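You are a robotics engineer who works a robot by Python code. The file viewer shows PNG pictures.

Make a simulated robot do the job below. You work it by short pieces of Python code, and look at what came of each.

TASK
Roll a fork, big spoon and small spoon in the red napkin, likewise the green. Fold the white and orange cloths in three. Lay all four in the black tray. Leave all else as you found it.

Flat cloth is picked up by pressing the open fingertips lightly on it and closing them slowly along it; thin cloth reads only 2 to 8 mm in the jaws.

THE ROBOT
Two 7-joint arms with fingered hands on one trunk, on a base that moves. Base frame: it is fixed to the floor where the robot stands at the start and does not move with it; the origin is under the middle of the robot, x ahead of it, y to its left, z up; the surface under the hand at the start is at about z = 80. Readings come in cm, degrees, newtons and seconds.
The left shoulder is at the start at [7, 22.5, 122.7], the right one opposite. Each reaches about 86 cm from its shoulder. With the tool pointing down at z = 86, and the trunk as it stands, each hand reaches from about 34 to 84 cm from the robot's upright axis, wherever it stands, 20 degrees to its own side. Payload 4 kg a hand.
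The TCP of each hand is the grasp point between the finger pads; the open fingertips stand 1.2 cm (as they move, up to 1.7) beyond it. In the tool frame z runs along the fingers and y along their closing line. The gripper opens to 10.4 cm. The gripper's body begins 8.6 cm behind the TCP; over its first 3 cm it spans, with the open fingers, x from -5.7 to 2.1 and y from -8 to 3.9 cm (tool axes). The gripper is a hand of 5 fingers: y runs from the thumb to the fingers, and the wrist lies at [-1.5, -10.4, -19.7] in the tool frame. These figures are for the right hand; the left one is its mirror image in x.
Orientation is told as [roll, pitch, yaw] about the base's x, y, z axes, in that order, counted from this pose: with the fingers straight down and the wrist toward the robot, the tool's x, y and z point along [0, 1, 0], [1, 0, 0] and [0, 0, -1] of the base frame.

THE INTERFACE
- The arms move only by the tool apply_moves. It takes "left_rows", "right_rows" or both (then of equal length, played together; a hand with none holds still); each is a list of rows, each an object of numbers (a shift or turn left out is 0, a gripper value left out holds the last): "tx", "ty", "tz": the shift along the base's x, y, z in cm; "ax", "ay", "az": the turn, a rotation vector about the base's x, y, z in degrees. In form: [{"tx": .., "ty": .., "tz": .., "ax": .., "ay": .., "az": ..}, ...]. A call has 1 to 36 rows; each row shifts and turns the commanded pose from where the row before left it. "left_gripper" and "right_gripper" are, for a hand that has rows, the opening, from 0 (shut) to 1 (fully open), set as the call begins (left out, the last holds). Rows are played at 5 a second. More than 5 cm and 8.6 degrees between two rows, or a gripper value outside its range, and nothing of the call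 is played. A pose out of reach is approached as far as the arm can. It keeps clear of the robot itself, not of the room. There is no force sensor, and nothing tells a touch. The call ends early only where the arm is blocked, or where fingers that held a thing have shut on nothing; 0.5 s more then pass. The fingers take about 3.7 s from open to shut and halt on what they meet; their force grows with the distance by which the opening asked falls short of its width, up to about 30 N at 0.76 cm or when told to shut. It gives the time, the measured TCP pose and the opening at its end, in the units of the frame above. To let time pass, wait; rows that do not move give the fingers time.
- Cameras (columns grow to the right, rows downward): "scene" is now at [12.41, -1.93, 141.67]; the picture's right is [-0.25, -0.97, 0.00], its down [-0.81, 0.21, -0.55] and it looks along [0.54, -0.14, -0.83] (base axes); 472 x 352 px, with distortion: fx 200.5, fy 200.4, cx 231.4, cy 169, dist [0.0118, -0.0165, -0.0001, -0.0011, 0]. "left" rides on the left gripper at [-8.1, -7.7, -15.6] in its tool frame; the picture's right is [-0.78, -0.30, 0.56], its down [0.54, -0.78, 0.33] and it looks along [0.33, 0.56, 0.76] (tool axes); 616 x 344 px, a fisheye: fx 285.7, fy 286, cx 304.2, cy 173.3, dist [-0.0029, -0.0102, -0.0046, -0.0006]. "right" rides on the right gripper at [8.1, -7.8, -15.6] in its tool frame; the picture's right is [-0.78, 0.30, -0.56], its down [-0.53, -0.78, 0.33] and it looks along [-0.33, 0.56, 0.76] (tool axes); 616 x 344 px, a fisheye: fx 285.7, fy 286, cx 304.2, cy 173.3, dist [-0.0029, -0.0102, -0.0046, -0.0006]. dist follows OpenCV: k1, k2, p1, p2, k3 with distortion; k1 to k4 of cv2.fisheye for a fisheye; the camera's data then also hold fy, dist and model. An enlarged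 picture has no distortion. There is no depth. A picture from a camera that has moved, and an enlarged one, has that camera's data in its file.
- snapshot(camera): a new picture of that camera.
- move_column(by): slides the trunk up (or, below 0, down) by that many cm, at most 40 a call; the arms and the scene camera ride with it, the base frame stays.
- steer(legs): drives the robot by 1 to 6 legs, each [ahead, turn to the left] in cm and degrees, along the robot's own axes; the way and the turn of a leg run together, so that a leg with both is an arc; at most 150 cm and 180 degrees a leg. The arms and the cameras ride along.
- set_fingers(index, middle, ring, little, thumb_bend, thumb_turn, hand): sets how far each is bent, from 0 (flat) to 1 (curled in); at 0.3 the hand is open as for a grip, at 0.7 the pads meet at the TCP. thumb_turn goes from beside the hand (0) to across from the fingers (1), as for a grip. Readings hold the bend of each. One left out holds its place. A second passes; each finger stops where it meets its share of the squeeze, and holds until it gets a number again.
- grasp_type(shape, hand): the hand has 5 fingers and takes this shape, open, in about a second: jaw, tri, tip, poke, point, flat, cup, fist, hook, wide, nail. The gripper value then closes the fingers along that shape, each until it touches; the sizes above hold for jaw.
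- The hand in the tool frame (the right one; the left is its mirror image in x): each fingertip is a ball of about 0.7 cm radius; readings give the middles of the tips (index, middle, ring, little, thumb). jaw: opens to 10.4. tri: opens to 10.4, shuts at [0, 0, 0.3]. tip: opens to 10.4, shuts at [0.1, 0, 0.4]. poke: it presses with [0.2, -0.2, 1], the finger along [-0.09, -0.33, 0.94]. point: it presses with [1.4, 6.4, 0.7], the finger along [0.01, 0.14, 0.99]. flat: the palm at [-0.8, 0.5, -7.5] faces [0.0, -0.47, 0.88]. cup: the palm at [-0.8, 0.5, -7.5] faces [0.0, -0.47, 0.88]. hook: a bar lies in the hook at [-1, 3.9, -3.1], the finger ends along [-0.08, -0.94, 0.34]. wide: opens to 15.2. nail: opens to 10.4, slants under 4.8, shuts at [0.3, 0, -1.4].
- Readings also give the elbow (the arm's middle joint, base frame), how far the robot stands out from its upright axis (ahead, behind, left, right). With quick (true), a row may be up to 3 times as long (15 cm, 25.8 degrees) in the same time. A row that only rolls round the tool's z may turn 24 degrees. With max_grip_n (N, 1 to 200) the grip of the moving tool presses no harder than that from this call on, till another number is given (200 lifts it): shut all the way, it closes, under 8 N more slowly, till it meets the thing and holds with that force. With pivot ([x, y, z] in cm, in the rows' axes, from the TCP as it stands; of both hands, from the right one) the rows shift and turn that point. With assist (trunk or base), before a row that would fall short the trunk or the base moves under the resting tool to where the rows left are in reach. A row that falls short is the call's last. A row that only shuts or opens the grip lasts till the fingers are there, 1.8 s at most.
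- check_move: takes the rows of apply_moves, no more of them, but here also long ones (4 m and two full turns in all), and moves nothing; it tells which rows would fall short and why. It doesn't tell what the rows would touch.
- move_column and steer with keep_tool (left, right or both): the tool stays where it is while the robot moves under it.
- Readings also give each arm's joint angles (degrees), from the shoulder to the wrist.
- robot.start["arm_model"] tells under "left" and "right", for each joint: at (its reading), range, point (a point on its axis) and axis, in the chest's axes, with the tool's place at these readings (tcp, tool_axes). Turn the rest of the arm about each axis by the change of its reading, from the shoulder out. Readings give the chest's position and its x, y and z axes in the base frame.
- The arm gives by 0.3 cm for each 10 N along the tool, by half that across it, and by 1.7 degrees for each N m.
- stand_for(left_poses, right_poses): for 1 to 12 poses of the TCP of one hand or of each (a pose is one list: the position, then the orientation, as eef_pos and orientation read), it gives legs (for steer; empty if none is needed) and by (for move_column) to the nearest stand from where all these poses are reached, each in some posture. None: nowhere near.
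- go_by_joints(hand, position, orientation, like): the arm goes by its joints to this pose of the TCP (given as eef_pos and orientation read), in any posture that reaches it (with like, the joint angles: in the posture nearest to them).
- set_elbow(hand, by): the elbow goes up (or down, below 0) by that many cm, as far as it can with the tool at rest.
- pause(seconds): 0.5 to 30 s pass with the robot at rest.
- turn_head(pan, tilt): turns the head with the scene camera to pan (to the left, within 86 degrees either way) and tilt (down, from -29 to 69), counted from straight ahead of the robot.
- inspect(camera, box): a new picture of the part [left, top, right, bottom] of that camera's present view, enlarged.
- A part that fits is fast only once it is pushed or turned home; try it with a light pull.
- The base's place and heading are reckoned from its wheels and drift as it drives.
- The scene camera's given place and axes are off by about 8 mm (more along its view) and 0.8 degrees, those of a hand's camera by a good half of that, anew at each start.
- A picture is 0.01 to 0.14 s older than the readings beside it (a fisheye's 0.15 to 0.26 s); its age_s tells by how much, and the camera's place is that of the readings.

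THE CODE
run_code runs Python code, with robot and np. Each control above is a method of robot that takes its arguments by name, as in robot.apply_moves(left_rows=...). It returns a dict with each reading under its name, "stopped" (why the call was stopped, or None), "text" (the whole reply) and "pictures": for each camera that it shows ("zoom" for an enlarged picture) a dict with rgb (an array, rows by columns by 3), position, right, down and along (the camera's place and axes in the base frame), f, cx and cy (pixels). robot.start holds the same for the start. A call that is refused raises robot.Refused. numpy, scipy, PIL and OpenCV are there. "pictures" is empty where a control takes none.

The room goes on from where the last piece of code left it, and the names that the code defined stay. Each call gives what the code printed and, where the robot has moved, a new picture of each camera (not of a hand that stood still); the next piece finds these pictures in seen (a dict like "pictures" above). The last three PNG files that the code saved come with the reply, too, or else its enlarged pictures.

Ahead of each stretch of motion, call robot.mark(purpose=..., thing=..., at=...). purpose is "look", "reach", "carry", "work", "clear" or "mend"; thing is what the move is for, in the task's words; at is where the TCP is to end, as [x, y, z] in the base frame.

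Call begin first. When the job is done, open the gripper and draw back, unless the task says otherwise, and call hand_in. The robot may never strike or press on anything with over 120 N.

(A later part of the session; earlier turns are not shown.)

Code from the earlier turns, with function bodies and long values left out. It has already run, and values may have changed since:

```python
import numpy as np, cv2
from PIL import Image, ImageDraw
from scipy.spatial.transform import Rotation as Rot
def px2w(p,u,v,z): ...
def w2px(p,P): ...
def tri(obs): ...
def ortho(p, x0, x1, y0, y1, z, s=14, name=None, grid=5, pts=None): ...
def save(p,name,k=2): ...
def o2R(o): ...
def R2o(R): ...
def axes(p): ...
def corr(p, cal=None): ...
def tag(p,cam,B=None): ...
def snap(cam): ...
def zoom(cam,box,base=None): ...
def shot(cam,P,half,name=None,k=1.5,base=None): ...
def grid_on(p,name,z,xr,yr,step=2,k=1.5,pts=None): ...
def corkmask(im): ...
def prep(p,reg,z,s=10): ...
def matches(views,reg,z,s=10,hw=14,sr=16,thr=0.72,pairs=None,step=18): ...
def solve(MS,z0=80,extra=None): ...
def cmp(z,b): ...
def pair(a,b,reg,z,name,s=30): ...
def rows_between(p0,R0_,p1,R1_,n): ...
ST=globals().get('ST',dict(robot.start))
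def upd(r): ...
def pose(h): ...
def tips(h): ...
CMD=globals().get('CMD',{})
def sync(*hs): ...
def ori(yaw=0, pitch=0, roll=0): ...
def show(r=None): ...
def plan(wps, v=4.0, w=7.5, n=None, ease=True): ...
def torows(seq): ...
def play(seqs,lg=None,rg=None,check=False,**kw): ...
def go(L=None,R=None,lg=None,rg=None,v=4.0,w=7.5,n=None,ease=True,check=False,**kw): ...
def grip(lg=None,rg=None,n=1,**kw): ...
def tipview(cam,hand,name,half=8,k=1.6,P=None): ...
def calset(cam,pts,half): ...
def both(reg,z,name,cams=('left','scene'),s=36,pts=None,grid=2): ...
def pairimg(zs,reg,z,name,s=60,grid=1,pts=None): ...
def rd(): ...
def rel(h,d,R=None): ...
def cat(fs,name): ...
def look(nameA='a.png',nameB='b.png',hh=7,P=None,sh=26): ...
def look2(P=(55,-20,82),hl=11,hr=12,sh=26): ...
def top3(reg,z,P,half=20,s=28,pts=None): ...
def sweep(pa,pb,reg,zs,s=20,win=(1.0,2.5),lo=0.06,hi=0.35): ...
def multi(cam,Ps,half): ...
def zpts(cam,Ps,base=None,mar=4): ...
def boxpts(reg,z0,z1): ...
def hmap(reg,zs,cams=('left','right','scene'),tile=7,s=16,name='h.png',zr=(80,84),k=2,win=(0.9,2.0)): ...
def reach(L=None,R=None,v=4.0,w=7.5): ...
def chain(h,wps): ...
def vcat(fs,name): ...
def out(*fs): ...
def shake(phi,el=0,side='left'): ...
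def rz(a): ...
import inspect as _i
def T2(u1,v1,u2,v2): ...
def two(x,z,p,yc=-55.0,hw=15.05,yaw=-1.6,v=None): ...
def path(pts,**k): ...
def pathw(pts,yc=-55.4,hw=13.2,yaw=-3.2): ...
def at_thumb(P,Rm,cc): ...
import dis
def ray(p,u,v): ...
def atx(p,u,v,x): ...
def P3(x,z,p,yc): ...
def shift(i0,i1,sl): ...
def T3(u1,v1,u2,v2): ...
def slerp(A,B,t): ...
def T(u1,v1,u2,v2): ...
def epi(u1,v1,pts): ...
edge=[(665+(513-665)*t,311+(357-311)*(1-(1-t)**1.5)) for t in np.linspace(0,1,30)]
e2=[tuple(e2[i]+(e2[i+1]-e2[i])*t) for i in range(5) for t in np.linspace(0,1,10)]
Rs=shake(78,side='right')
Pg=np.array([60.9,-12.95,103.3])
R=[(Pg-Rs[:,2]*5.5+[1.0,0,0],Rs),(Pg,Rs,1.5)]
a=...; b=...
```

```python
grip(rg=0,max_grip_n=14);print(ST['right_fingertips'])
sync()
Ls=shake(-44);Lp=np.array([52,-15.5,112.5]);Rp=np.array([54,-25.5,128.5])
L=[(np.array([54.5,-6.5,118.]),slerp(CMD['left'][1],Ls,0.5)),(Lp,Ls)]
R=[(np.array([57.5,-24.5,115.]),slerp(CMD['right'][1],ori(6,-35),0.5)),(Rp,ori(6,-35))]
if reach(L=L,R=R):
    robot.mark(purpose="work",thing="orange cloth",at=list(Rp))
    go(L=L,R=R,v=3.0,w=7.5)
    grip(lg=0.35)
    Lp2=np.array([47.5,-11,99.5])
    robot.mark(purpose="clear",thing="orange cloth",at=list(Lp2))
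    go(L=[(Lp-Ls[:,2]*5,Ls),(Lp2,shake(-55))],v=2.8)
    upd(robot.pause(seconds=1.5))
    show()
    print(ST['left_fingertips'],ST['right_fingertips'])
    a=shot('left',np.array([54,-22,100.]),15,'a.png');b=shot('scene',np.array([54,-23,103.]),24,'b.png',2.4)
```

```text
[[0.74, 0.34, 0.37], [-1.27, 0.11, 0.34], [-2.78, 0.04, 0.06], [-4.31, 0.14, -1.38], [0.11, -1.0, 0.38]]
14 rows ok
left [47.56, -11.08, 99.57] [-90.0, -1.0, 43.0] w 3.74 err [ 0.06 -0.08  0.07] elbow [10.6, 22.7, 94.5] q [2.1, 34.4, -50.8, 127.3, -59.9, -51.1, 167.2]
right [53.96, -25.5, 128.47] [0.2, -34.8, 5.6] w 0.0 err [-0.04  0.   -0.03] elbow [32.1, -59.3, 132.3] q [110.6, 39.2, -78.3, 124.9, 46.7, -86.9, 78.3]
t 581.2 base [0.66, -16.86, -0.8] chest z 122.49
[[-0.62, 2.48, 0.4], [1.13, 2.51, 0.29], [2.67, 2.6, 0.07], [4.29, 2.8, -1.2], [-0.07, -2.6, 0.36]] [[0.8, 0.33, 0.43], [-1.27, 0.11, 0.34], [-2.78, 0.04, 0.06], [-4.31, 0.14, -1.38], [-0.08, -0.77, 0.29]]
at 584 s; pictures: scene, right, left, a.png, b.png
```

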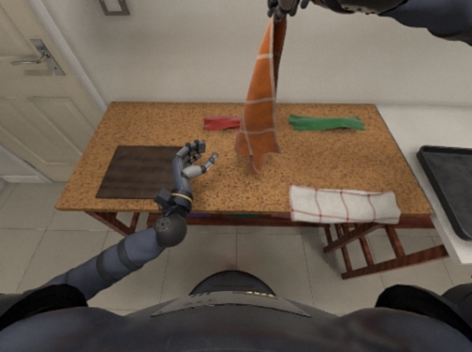

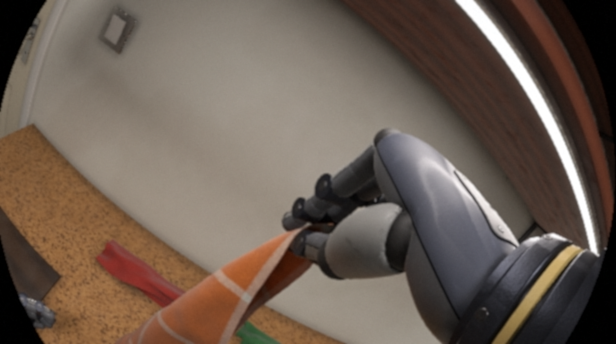

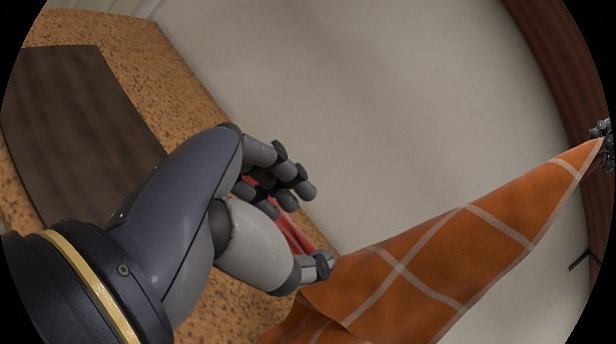

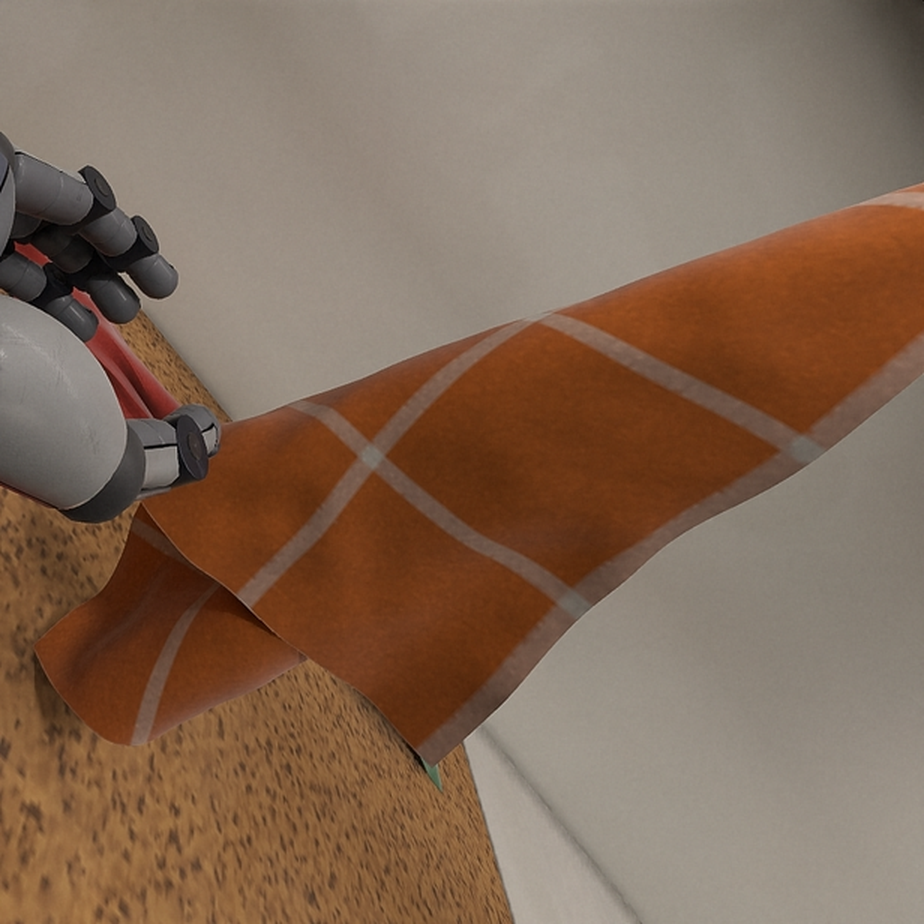

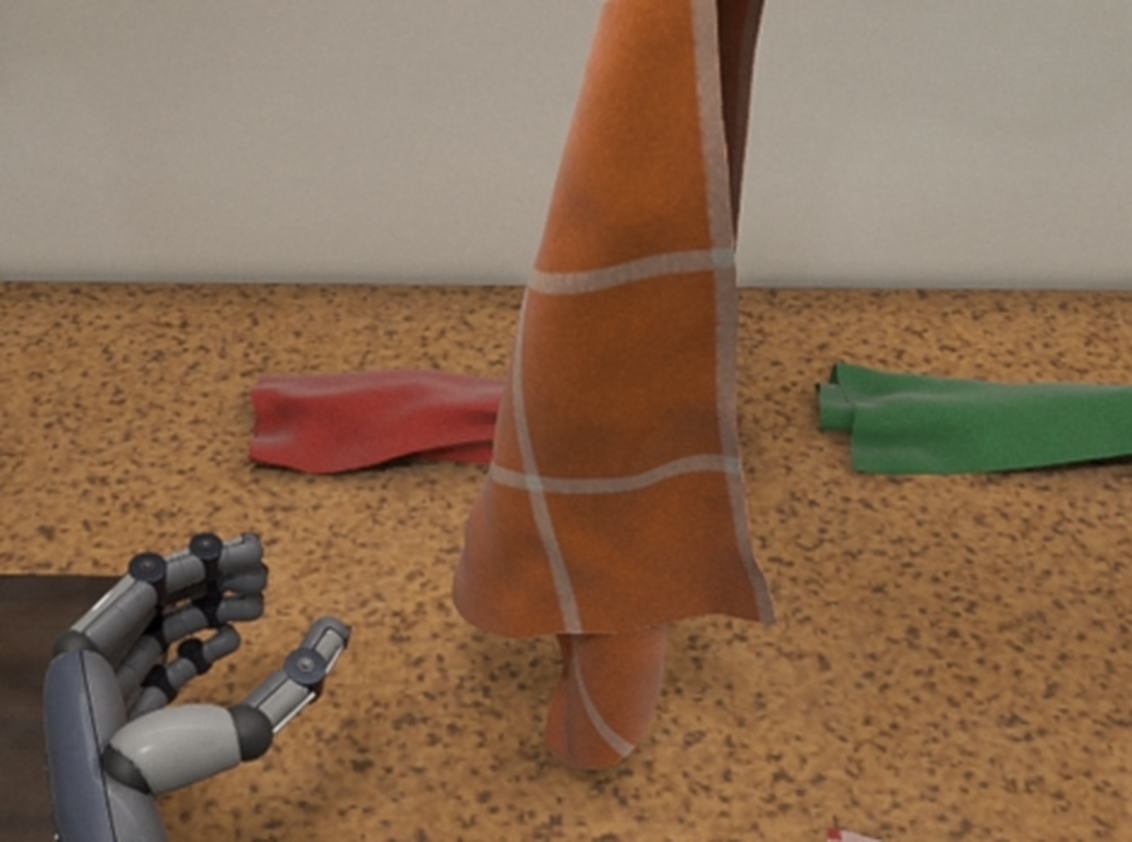

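```python
def T(u1,v1,u2,v2): return tri([(a,u1/1.5,v1/1.5),(b,u2/2.4,v2/2.4)])
for nm,q in dict(A=(435,765,775,622),e1=(585,613,738,465),e2=(815,457,736,258),x=(372,457,533,482),s1=(243,603,575,633)).items(): print(nm,T(*q))
r_=snap('right');l_=snap('left')
for z in (148,150,155): print(z,[px2w(r_,u,v,z).round(0) for u,v in [(500,8),(560,85),(590,170),(400,25),(480,130)]])
print('bracket',tri([(r_,520,228),(l_,570,268)]))
print('strip',[px2w(l_,u,v,150).round(0) for u,v in [(520,30),(580,120)]])
for phi,el in [(25,-55),(15,-50),(35,-60)]:
    print(phi,el,end=' ');reach(R=[(np.array([58,-14,127.]),shake(phi,el,'right'))])
for phi in (-15,0,12):
    print(phi,end=' ');reach(L=[(np.array([53,-9,97.]),shake(phi))])
```

```text
A (array([ 48.03063779, -31.92951403,  96.91533844]), array([0.15, 0.15]))
e1 (array([ 49.40147725, -29.07051296, 104.9926857 ]), array([0.1, 0.1]))
e2 (array([ 50.26909393, -27.44179195, 113.85694546]), array([0.03, 0.03]))
x (array([ 52.14934198, -21.50762847, 101.49529447]), array([0., 0.]))
s1 (array([ 50.41315919, -23.78130408,  93.46081669]), array([0., 0.]))
148 [array([ 53., -25., 148.]), array([ 52., -31., 148.]), array([ 52., -41., 148.]), array([ 73., -25., 148.]), array([ 79., -48., 148.])]
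150 [array([ 56., -26., 150.]), array([ 54., -34., 150.]), array([ 55., -45., 150.]), array([ 80., -26., 150.]), array([ 87., -54., 150.])]
155 [array([ 63., -29., 155.]), array([ 61., -40., 155.]), array([ 61., -56., 155.]), array([ 96., -29., 155.]), array([106., -68., 155.])]
bracket (array([ 101.26064832, -110.38788672,  145.70439044]), array([2.05, 2.05]))
strip [array([ 93., -19., 150.]), array([ 83., -42., 150.])]
25 -55 12 rows ok
15 -50 13 rows ok
35 -60 10 rows ok
-15 7 rows ok
0 9 rows ok
12 10 rows ok
at 590 s; pictures: scene
```

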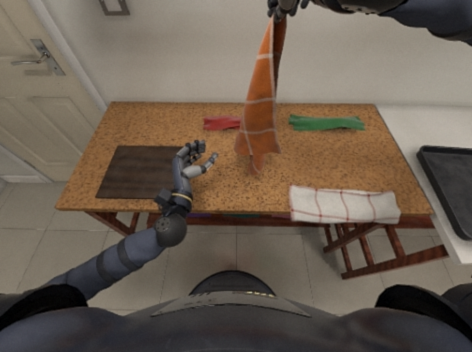

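```python
def bright(p,box):
    g=p['rgb'].min(-1);m=np.zeros_like(g,bool);m[box[1]:box[3],box[0]:box[2]]=True
    v,u=np.nonzero((g>235)&m);return u,v
for z in (155,160,165,170,175,180):
    o=[]
    for p_,bx in ((r_,(440,0,616,260)),(l_,(540,0,616,120))):
        u,v=bright(p_,bx);k=np.linspace(0,len(u)-1,12).astype(int)
        P=np.array([px2w(p_,u[i],v[i],z) for i in k]);o.append((P[:,0]-0.03*(P[:,1]+25)).mean().round(1))
    print(z,o)
for z in (155,160,165,170): print(z,[px2w(r_,u,v,z).round(0) for u,v in [(500,8),(560,85),(590,170),(345,2),(440,85),(525,225)]],[px2w(l_,u,v,z).round(0) for u,v in [(505,2),(560,90),(590,200)]])
```

```text
Traceback (most recent call last):
  File "code191", line 8, in <module>
    P=np.array([px2w(p_,u[i],v[i],z) for i in k]);o.append((P[:,0]-0.03*(P[:,1]+25)).mean().round(1))
                        ~^^^
IndexError: index 0 is out of bounds for axis 0 with size 0
at 590 s; pictures: none, as the robot has not moved
```

```python
cat([Image.fromarray(l_['rgb']),Image.fromarray(r_['rgb'])],'a.png')
for z in (150,155,160,165,170,180): print(z,[px2w(r_,u,v,z).round(0) for u,v in [(490,25),(580,170),(345,2),(440,85),(525,225)]],[px2w(l_,u,v,z).round(0) for u,v in [(505,2),(560,90),(590,200)]])
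```

```text
150 [array([ 59., -28., 150.]), array([ 57., -47., 150.]), array([ 92., -18., 150.]), array([ 89., -41., 150.]), array([ 113., -124.,  150.])] [array([ 92., -11., 150.]), array([ 87., -35., 150.]), array([ 86., -70., 150.])]
155 [array([ 67., -32., 155.]), array([ 64., -58., 155.]), array([114., -17., 155.]), array([109., -50., 155.]), array([ 142., -166.,  155.])] [array([ 99., -12., 155.]), array([ 94., -38., 155.]), array([ 93., -77., 155.])]
160 [array([ 76., -35., 160.]), array([ 71., -69., 160.]), array([135., -17., 160.]), array([129., -59., 160.]), array([ 171., -207.,  160.])] [array([106., -13., 160.]), array([101., -42., 160.]), array([ 99., -85., 160.])]
165 [array([ 84., -39., 165.]), array([ 79., -81., 165.]), array([156., -17., 165.]), array([148., -68., 165.]), array([ 201., -249.,  165.])] [array([113., -13., 165.]), array([107., -46., 165.]), array([106., -93., 165.])]
170 [array([ 92., -43., 170.]), array([ 86., -92., 170.]), array([178., -17., 170.]), array([168., -76., 170.]), array([ 230., -291.,  170.])] [array([120., -14., 170.]), array([114., -49., 170.]), array([ 112., -100.,  170.])]
180 [array([109., -50., 180.]), array([ 101., -114.,  180.]), array([221., -16., 180.]), array([208., -94., 180.]), array([ 289., -374.,  180.])] [array([135., -16., 180.]), array([127., -56., 180.]), array([ 125., -116.,  180.])]
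at 590 s; pictures: a.png
```

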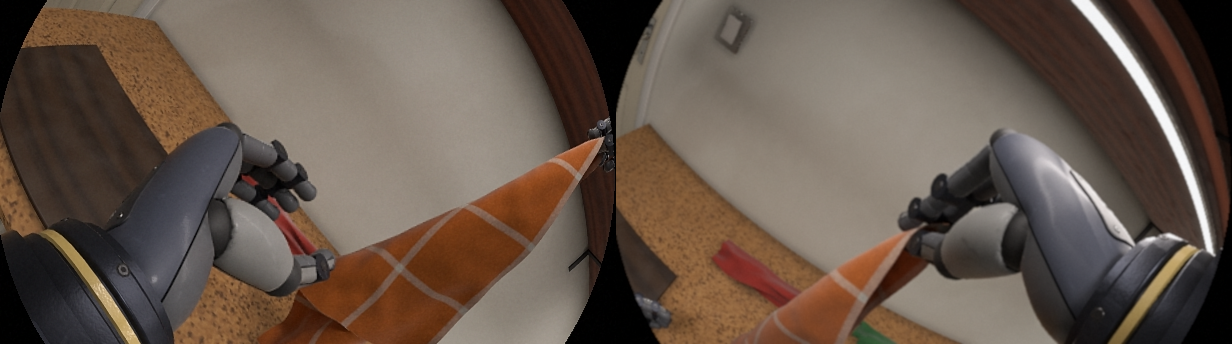

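```python
R=[(np.array([62,-14.5,126.]),shake(20,-52,'right'))];L=[(np.array([45.5,-6,97.]),shake(-15))]
if reach(L=L,R=R):
    robot.mark(purpose="work",thing="orange cloth",at=list(R[0][0]))
    go(L=L,R=R,v=2.0,w=6)
    upd(robot.pause(seconds=1.5));show()
    a=shot('left',np.array([56,-11,98.]),13,'a.png');b=shot('scene',np.array([57,-12,101.]),20,'b.png',2.4)
```

```text
12 rows ok
left [45.62, -6.02, 97.03] [-90.1, -1.2, 83.1] w 3.74 err [ 0.12 -0.02  0.03] elbow [5.3, 9.6, 89.8] q [-7.2, 9.9, -48.7, 115.9, -87.6, -80.7, 165.3]
right [61.98, -14.4, 125.96] [38.3, -5.7, -75.6] w 0.0 err [-0.02  0.1  -0.04] elbow [36.6, -35.8, 137.6] q [117.7, -3.9, -95.1, 73.4, 64.7, -110.8, 151.2]
t 599.8 base [0.66, -16.86, -0.8] chest z 122.52
at 600 s; pictures: scene, right, left, a.png, b.png
```

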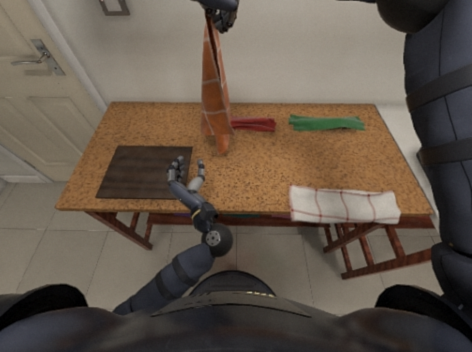

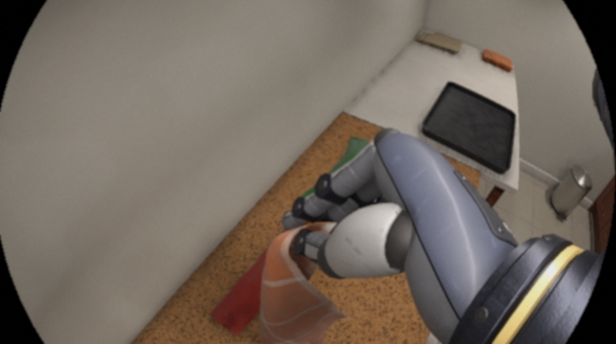

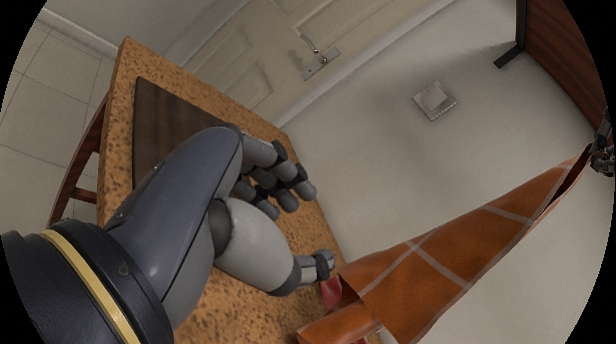

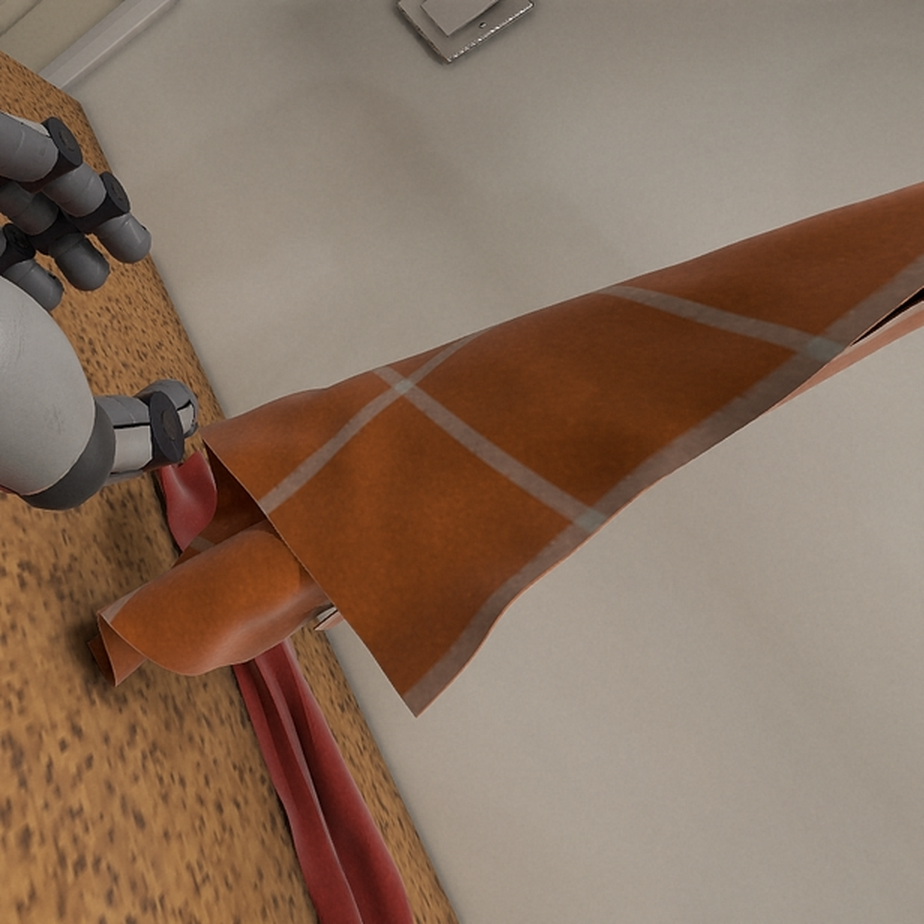

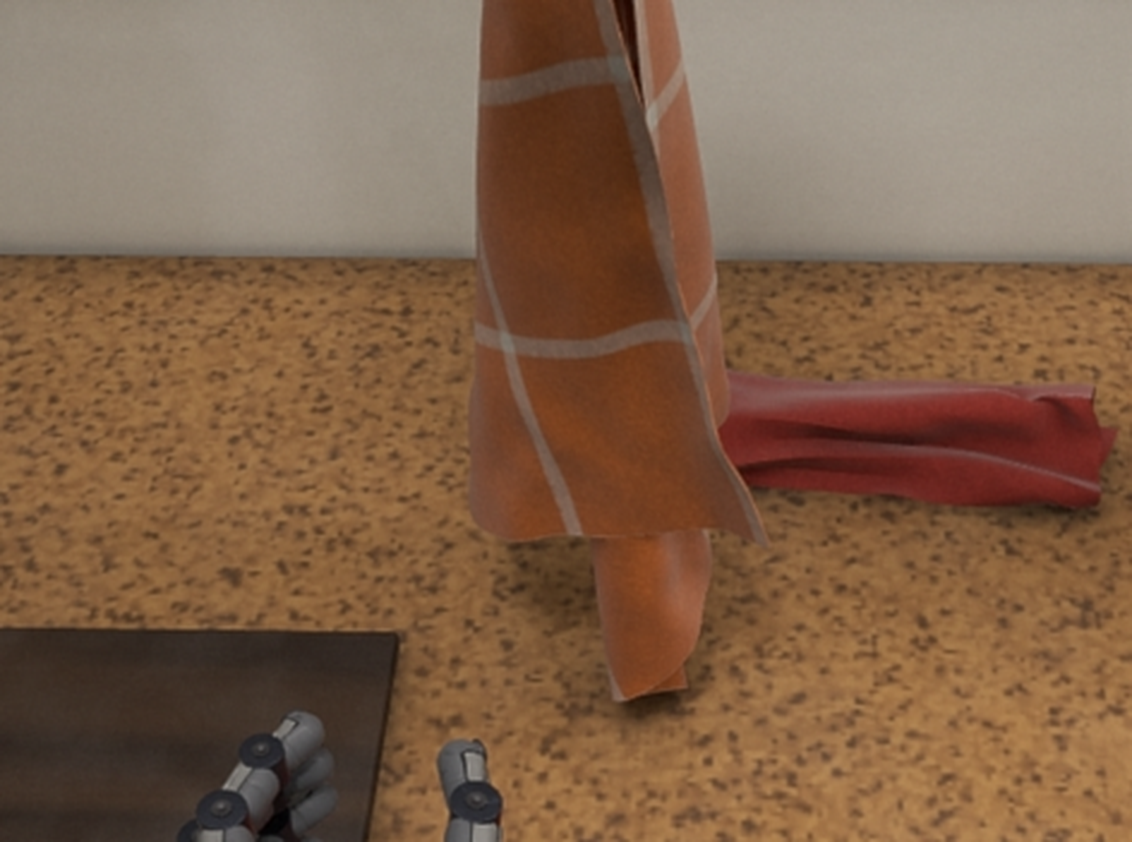

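```python
for nm,q in dict(A=(417,717,767,545),e1=(606,524,695,330),e2=(843,350,630,66),x=(402,387,507,342),s1=(264,508,574,533)).items(): print(nm,T(*q))
for h in ('left','right'):
    p,Rm=pose(h);print(h,Rot.from_matrix(Rm@CMD[h][1].T).as_rotvec(degrees=True).round(1),(CMD[h][1].T@Rot.from_matrix(Rm@CMD[h][1].T).as_rotvec(degrees=True)).round(1))
print({k:v for k,v in ST.items() if k not in ('text','pictures','arm_model') and ('stop' in k or 'reach' in k or 'short' in k or 'allow' in k)})
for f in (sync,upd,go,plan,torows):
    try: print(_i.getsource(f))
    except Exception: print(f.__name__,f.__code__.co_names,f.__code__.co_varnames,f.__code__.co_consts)
```

```text
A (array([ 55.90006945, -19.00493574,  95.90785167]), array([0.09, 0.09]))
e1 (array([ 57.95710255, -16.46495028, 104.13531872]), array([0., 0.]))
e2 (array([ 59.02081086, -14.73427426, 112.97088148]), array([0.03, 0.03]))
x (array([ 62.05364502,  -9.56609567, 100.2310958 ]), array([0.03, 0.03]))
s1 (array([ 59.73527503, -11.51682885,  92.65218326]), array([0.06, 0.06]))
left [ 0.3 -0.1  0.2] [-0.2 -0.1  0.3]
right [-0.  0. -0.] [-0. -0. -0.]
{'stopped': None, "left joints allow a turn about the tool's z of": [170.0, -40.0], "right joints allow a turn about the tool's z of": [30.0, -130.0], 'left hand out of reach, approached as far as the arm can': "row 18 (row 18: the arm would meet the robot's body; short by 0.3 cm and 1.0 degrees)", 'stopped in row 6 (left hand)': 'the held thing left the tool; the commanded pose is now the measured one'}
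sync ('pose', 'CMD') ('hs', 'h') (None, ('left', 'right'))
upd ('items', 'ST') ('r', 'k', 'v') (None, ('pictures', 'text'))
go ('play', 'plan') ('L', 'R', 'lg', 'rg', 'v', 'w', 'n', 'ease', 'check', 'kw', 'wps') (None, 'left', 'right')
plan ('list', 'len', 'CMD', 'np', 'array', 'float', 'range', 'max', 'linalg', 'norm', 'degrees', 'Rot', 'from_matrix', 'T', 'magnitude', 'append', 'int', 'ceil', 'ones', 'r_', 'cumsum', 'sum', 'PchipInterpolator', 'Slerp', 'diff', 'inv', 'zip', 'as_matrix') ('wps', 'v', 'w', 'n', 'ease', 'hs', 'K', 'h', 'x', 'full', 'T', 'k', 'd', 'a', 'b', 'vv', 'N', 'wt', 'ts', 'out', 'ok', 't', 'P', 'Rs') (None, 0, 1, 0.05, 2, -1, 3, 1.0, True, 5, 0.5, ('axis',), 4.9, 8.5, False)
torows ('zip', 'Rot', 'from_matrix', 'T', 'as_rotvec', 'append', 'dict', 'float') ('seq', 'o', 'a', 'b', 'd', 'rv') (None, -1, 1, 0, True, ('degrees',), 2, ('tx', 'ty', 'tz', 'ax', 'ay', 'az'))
at 600 s; pictures: none, as the robot has not moved
```

```python
print(CMD['left'][1].round(3));print(shake(-15).round(3));print(CMD['right'][1].round(3));print(shake(20,-52,'right').round(3))
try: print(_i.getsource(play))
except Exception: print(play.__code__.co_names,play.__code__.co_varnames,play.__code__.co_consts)
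dis.dis(play)
```

```text
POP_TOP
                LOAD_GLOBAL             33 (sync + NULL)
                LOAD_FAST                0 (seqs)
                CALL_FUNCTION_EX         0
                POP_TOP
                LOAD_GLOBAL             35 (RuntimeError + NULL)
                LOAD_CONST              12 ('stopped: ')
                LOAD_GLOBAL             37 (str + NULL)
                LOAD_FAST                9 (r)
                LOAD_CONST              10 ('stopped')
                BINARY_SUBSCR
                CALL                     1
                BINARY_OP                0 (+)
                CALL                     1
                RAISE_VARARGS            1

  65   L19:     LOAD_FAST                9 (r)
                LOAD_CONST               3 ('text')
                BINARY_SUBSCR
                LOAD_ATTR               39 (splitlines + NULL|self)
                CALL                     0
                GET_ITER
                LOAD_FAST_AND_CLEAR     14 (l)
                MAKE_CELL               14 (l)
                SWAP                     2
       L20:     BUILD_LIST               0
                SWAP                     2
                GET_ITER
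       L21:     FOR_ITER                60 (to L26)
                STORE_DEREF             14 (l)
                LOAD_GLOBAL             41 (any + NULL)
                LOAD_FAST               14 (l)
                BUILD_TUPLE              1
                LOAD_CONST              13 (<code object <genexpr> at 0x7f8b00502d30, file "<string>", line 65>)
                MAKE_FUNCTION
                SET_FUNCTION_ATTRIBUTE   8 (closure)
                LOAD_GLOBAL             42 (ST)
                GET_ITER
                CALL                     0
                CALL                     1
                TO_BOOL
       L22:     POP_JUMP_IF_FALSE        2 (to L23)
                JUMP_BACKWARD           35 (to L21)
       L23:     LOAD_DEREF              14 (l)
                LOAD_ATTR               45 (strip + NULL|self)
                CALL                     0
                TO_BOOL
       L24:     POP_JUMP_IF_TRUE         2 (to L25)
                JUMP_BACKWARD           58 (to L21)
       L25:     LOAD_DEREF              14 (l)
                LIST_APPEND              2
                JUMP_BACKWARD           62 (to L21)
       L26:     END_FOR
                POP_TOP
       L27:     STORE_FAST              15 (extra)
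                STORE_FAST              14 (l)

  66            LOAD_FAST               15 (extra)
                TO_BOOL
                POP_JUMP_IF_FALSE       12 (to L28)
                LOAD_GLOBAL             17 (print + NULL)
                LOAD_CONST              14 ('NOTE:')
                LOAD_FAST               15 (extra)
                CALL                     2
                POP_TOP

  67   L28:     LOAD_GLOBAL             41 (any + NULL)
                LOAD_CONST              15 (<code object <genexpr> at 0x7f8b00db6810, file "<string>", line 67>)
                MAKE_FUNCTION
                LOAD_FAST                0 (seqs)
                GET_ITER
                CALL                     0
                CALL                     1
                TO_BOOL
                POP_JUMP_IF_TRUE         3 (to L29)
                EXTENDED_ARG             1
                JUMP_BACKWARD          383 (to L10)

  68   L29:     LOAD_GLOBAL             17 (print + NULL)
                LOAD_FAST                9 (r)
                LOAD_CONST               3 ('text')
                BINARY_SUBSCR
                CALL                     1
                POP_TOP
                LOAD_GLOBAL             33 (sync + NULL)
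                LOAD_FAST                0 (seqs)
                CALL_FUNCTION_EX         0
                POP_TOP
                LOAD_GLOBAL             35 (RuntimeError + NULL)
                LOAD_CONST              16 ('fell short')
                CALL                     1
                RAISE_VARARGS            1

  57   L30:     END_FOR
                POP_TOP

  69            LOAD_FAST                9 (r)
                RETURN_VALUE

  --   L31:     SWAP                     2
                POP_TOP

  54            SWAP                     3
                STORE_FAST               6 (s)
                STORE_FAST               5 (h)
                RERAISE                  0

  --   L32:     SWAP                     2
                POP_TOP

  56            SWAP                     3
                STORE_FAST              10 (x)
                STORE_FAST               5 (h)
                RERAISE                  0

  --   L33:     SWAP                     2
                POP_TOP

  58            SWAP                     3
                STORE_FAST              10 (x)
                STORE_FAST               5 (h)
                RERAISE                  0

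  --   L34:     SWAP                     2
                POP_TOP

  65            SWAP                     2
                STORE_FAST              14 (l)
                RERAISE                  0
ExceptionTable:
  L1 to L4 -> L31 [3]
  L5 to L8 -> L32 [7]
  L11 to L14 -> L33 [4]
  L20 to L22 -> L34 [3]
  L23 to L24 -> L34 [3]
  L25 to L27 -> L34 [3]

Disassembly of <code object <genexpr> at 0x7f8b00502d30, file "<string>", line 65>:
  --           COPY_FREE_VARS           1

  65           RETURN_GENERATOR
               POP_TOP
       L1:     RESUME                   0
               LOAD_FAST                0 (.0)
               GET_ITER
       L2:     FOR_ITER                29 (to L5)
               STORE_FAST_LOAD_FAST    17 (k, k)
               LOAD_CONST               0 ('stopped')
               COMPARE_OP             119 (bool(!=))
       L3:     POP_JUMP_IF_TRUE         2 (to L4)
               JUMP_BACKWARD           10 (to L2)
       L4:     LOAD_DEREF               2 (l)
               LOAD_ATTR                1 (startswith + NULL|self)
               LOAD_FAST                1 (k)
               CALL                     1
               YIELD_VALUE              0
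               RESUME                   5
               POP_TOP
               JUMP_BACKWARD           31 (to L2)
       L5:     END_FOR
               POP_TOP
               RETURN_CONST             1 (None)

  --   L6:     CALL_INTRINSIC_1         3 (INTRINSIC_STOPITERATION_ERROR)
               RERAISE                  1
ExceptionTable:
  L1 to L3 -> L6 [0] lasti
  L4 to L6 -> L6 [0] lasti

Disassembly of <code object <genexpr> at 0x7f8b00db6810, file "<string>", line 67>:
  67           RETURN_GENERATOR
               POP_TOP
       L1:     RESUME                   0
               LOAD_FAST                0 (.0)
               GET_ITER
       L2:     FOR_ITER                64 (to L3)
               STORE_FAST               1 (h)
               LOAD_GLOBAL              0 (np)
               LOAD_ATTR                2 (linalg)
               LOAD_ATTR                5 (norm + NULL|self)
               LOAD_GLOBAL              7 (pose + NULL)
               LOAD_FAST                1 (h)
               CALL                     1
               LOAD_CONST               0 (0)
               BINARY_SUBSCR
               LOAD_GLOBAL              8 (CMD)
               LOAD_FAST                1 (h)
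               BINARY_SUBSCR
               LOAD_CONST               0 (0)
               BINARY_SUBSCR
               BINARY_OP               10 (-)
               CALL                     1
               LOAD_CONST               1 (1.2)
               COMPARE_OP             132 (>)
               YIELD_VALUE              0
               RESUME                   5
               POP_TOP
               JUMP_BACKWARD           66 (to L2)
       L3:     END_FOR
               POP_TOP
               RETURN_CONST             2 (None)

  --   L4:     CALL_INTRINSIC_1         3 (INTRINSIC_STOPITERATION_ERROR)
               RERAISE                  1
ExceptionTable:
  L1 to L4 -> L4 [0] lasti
at 600 s; pictures: none, as the robot has not moved
```

```python
print(CMD['left'][1].round(3));print(shake(-15).round(3));print(pose('left')[1].round(3));print(CMD['right'][1].round(3));print(shake(20,-52,'right').round(3));print(pose('right')[1].round(3))
print(ST['left_orientation'],ST['right_orientation'])
s_=plan({'left':[(CMD['left'][0]+[1,0,0],shake(-15))]},2.0,6)['left'];print(len(s_),s_[-1][1].round(3))
```

```text
[[ 0.     0.259  0.966]
 [ 0.     0.966 -0.259]
 [-1.     0.     0.   ]]
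[[ 0.     0.259  0.966]
 [ 0.     0.966 -0.259]
 [-1.     0.     0.   ]]
[[ 0.002  0.255  0.967]
 [ 0.005  0.967 -0.255]
 [-1.     0.005  0.001]]
[[ 0.74   0.342  0.579]
 [ 0.27  -0.94   0.211]
 [ 0.616  0.    -0.788]]
[[ 0.74   0.342  0.579]
 [ 0.27  -0.94   0.211]
 [ 0.616 -0.    -0.788]]
[[ 0.741  0.342  0.578]
 [ 0.27  -0.94   0.21 ]
 [ 0.615  0.001 -0.788]]
[-90.1, -1.2, 83.1] [38.3, -5.7, -75.6]
2 [[ 0.     0.259  0.966]
 [ 0.     0.966 -0.259]
 [-1.     0.     0.   ]]
at 600 s; pictures: none, as the robot has not moved
```

```python
import types,builtins
def gl(co):
    s=set(i.argval for i in dis.get_instructions(co) if i.opname=='LOAD_GLOBAL')
    for c in co.co_consts:
        if isinstance(c,types.CodeType): s|=gl(c)
    return s
G=dict(globals());used={}
for n,f in G.items():
    if isinstance(f,types.FunctionType) and f.__globals__ is globals():
        for g in gl(f.__code__):
            if not hasattr(builtins,g): used.setdefault(g,[]).append(n)
print({k:(type(G.get(k)).__name__,v[:4]) for k,v in used.items() if not isinstance(G.get(k),(types.FunctionType,types.ModuleType,type))})
R0=np.array([[0,1,0],[1,0,0],[0,0,-1.]]);sync();print(pose('left')[1].round(3));print(ori(0,0))
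```

```text
{'R0': ('ndarray', ['o2R', 'R2o', 'ori']), 'CAL': ('dict', ['corr', 'solve']), 'robot': ('Robot', ['snap', 'zoom', 'play', 'rd']), 'ST': ('dict', ['upd', 'pose', 'tips', 'show']), 'CMD': ('dict', ['sync', 'show', 'plan', 'play']), 'ZT': ('float64', ['calset']), 'a': ('dict', ['T', 'T3']), 'b': ('dict', ['T', 'T3']), 'zr': ('dict', ['T2']), 'zl': ('dict', ['T2'])}
[[ 0.004  0.12   0.993]
 [ 0.021  0.993 -0.12 ]
 [-1.     0.021  0.002]]
[[ 0.  1.  0.]
 [ 1.  0.  0.]
 [ 0.  0. -1.]]
at 600 s; pictures: none, as the robot has not moved
```

```python
R=[(np.array([60,-12,128.5]),shake(10,-52,'right'))]
if reach(R=R):
    robot.mark(purpose="work",thing="orange cloth",at=list(R[0][0]))
    go(R=R,v=1.2,w=4)
    upd(robot.pause(seconds=2.0));show()
    a=shot('left',np.array([56,-11,99.]),13,'a.png');b=shot('scene',np.array([57,-12,101.]),20,'b.png',2.4)
```

```text
2 rows ok
left [45.62, -6.02, 97.03] [-90.1, -1.2, 83.1] w 3.74 err [0. 0. 0.] elbow [5.3, 9.6, 89.8] q [-7.2, 9.8, -48.7, 115.9, -87.6, -80.7, 165.3]
right [60.0, -12.06, 128.53] [37.8, 0.1, -80.0] w 0.0 err [ 0.   -0.06  0.03] elbow [35.5, -33.3, 138.9] q [120.4, -8.2, -91.9, 66.5, 70.5, -113.8, 154.3]
t 603.7 base [0.66, -16.86, -0.8] chest z 122.51
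at 604 s; pictures: scene, right, a.png, b.png
```

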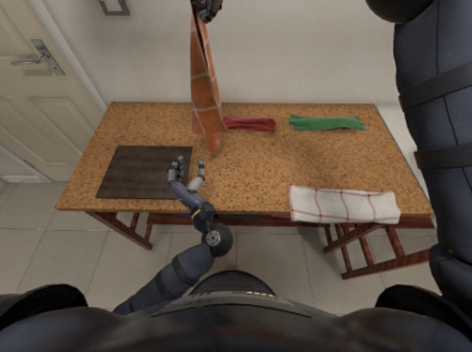

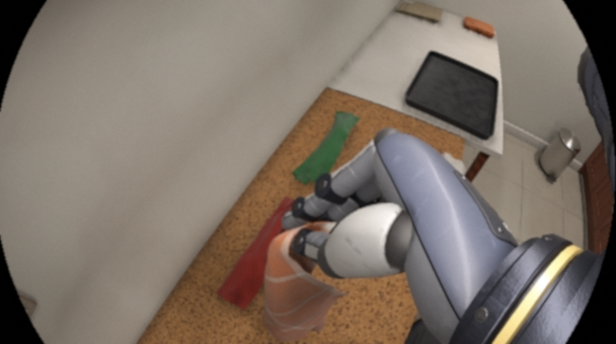

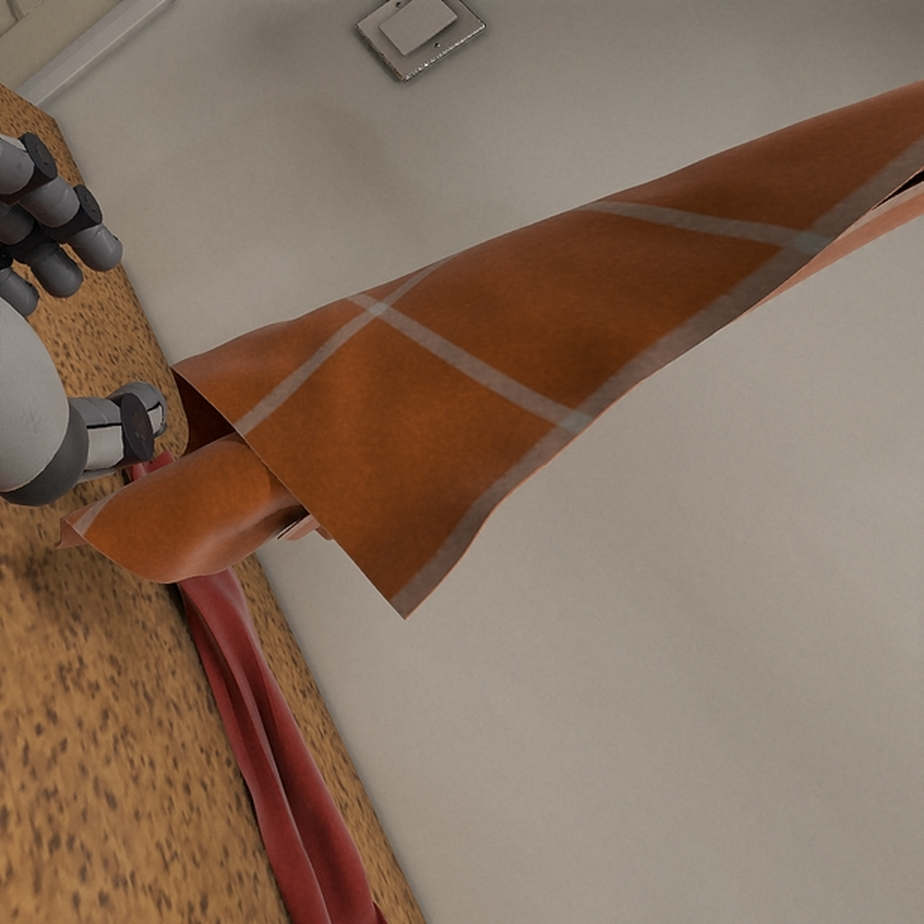

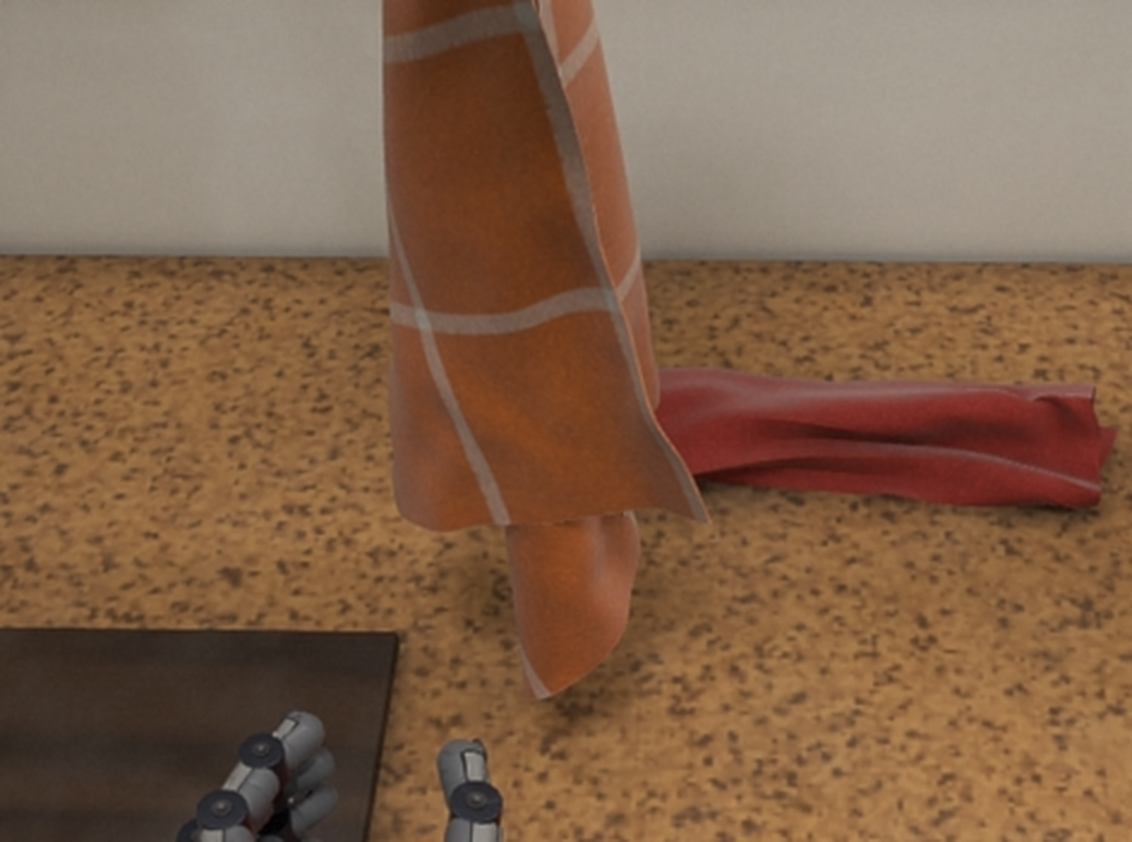

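```python
for nm,q in dict(A=(407,619,710,522),e1=(587,424,619,299),x=(376,308,423,318),s1=(238,428,502,524)).items(): print(nm,T(*q))
for phi,el in [(20,0),(30,0),(40,0),(50,0),(40,-20),(40,20)]:
    Ls=shake(phi,el);Pg=np.array([55,-14.8,100.3])
    print(phi,el,end=' ');reach(L=[(Pg-Ls[:,2]*6,Ls),(Pg,Ls)])
```

```text
A (array([ 54.46905665, -16.91983102,  98.66111913]), array([0.05, 0.05]))
e1 (array([ 56.32149811, -14.13733915, 106.76663416]), array([0., 0.]))
x (array([ 60.0873902 ,  -7.06327492, 102.99179391]), array([0.01, 0.01]))
s1 (array([57.66905395, -9.060947  , 95.37127468]), array([0., 0.]))
20 0 7 rows left hand would fall short: row 4, 5 (row 4: the arm would meet the robot's body; short by 1.9 cm and 6.0 degrees; no clear posture reaches the last pose from here; it does with the tool turned by [0.0, 0.0, -15.0] degrees about the base axes; with assist the robot looks for a place from which the rows are in reach)
left fingertips at the last pose, as now bent (base frame): [[54.5, -12.3, 100.9], [54.4, -12.3, 99.2], [54.1, -12.4, 97.6], [52.9, -12.6, 96.0], [56.2, -17.1, 100.3]]
30 0 8 rows left hand would fall short: row 3, 4, 5, 6 (row 3: the arm would meet the robot's body; short by 1.7 cm and 4.0 degrees; no clear posture reaches the last pose from here; it does with the tool turned by [0.0, 0.0, -30.0] degrees about the base axes; with assist the robot looks for a place from which the rows are in reach)
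left fingertips at the last pose, as now bent (base frame): [[54.1, -12.4, 100.8], [54.0, -12.5, 99.1], [53.7, -12.5, 97.5], [52.5, -13.0, 95.9], [56.5, -16.9, 100.3]]
40 0 9 rows left hand would fall short: row 3, 4, 5, 6, 7 (row 3: the arm would meet the robot's body; short by 1.9 cm and 5.0 degrees; no clear posture reaches the last pose from here; with assist the robot looks for a place from which the rows are in reach)
left fingertips at the last pose, as now bent (base frame): [[53.7, -12.6, 100.9], [53.6, -12.7, 99.2], [53.3, -12.8, 97.6], [52.3, -13.4, 96.0], [56.9, -16.6, 100.3]]
50 0 11 rows left hand would fall short: row 4, 5, 6, 7, 8, 9 (row 4: the arm would meet the robot's body; short by 2.0 cm and 6.0 degrees; no clear posture reaches the last pose from here; with assist the robot looks for a place from which the rows are in reach)
left fingertips at the last pose, as now bent (base frame): [[53.3, -12.9, 100.8], [53.2, -13.0, 99.1], [53.0, -13.1, 97.5], [52.1, -13.9, 95.9], [57.1, -16.2, 100.3]]
40 -20 10 rows left hand would fall short: row 3, 4, 5, 6, 7, 8 (row 3: the arm would meet the robot's body; short by 2.0 cm and 5.0 degrees; no clear posture reaches the last pose from here; it does with the tool turned by [-4.0, -3.0, -14.0] degrees about the base axes; with assist the robot looks for a place from which the rows are in reach)
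left fingertips at the last pose, as now bent (base frame): [[53.8, -12.5, 100.7], [53.3, -12.9, 99.1], [52.6, -13.4, 97.7], [51.2, -14.3, 96.6], [56.9, -16.6, 100.2]]
40 20 10 rows left hand would fall short: row 3, 4, 5, 6, 7, 8 (row 3: the arm would meet the robot's body; short by 0.3 cm and 1.0 degrees; no clear posture reaches the last pose from here; with assist the robot looks for a place from which the rows are in reach)
left fingertips at the last pose, as now bent (base frame): [[53.5, -12.8, 101.0], [53.9, -12.5, 99.3], [54.0, -12.2, 97.7], [53.4, -12.4, 95.8], [56.8, -16.6, 100.4]]
at 604 s; pictures: scene
```

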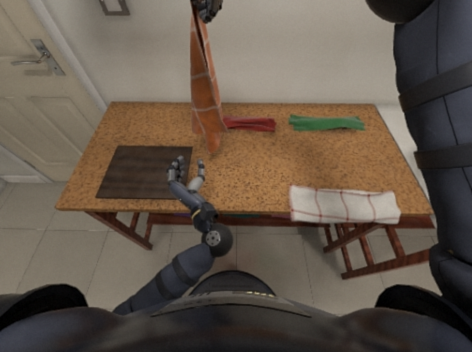

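```python
def ok_(h,wp):
    s_=plan({h:wp},5,8.5);t=robot.check_move(**{h+'_rows':torows(s_[h])[:36]})['text'];return 'every row is in reach' in t
for pos in ([62,-13,128.5],[61,-17,128.5]):
  for yaw in (-35,-45,-55,-65):
    row=[]
    for p in (-25,-40,-55):
        for r in (0,-12,12):
            Rm=ori(yaw,p,r)
            if ok_('right',[(np.array(pos,float),Rm)]): row.append((p,r,round(float(Rm[2,0]),2)))
    print(pos,yaw,row)
```

```text
[62, -13, 128.5] -35 [(-25, 0, -0.0), (-25, -12, -0.19), (-25, 12, 0.19), (-40, 0, 0.0), (-40, -12, -0.16), (-40, 12, 0.16), (-55, 0, 0.0), (-55, 12, 0.12)]
[62, -13, 128.5] -45 [(-25, 0, 0.0), (-25, 12, 0.19), (-40, 0, 0.0), (-40, 12, 0.16), (-55, 12, 0.12)]
[62, -13, 128.5] -55 [(-25, 12, 0.19), (-40, 12, 0.16)]
[62, -13, 128.5] -65 []
[61, -17, 128.5] -35 [(-25, 0, -0.0), (-25, -12, -0.19), (-25, 12, 0.19), (-40, 0, 0.0), (-40, -12, -0.16), (-40, 12, 0.16), (-55, 0, 0.0), (-55, -12, -0.12), (-55, 12, 0.12)]
[61, -17, 128.5] -45 [(-25, 0, 0.0), (-25, -12, -0.19), (-25, 12, 0.19), (-40, 0, 0.0), (-40, 12, 0.16), (-55, 0, 0.0), (-55, 12, 0.12)]
[61, -17, 128.5] -55 [(-25, 0, 0.0), (-25, 12, 0.19), (-40, 12, 0.16), (-55, 12, 0.12)]
[61, -17, 128.5] -65 [(-25, 12, 0.19)]
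at 604 s; pictures: scene
```

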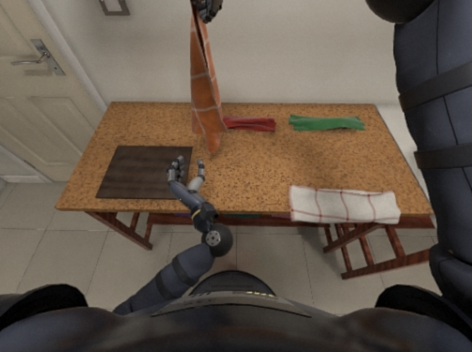

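```python
R=[(np.array([62,-14.5,128.5]),ori(-45,-30,-3))]
if reach(R=R):
    robot.mark(purpose="mend",thing="orange cloth",at=list(R[0][0]))
    go(R=R,v=1.2,w=5)
    upd(robot.pause(seconds=2.0));show()
    a=shot('left',np.array([56,-13,99.]),13,'a.png');b=shot('scene',np.array([57,-14,101.]),20,'b.png',2.4)
```

```text
9 rows ok
left [45.62, -6.02, 97.03] [-90.1, -1.2, 83.1] w 3.74 err [0. 0. 0.] elbow [5.3, 9.6, 89.7] q [-7.2, 9.8, -48.7, 116.1, -87.6, -80.7, 165.1]
right [62.03, -14.53, 128.51] [-2.8, -29.9, -45.1] w 0.0 err [ 0.03 -0.03  0.01] elbow [34.7, -29.4, 138.1] q [120.7, -15.4, -101.1, 54.8, 59.2, -113.4, 95.2]
t 609.2 base [0.66, -16.86, -0.8] chest z 122.41
at 609 s; pictures: scene, right, a.png, b.png
```

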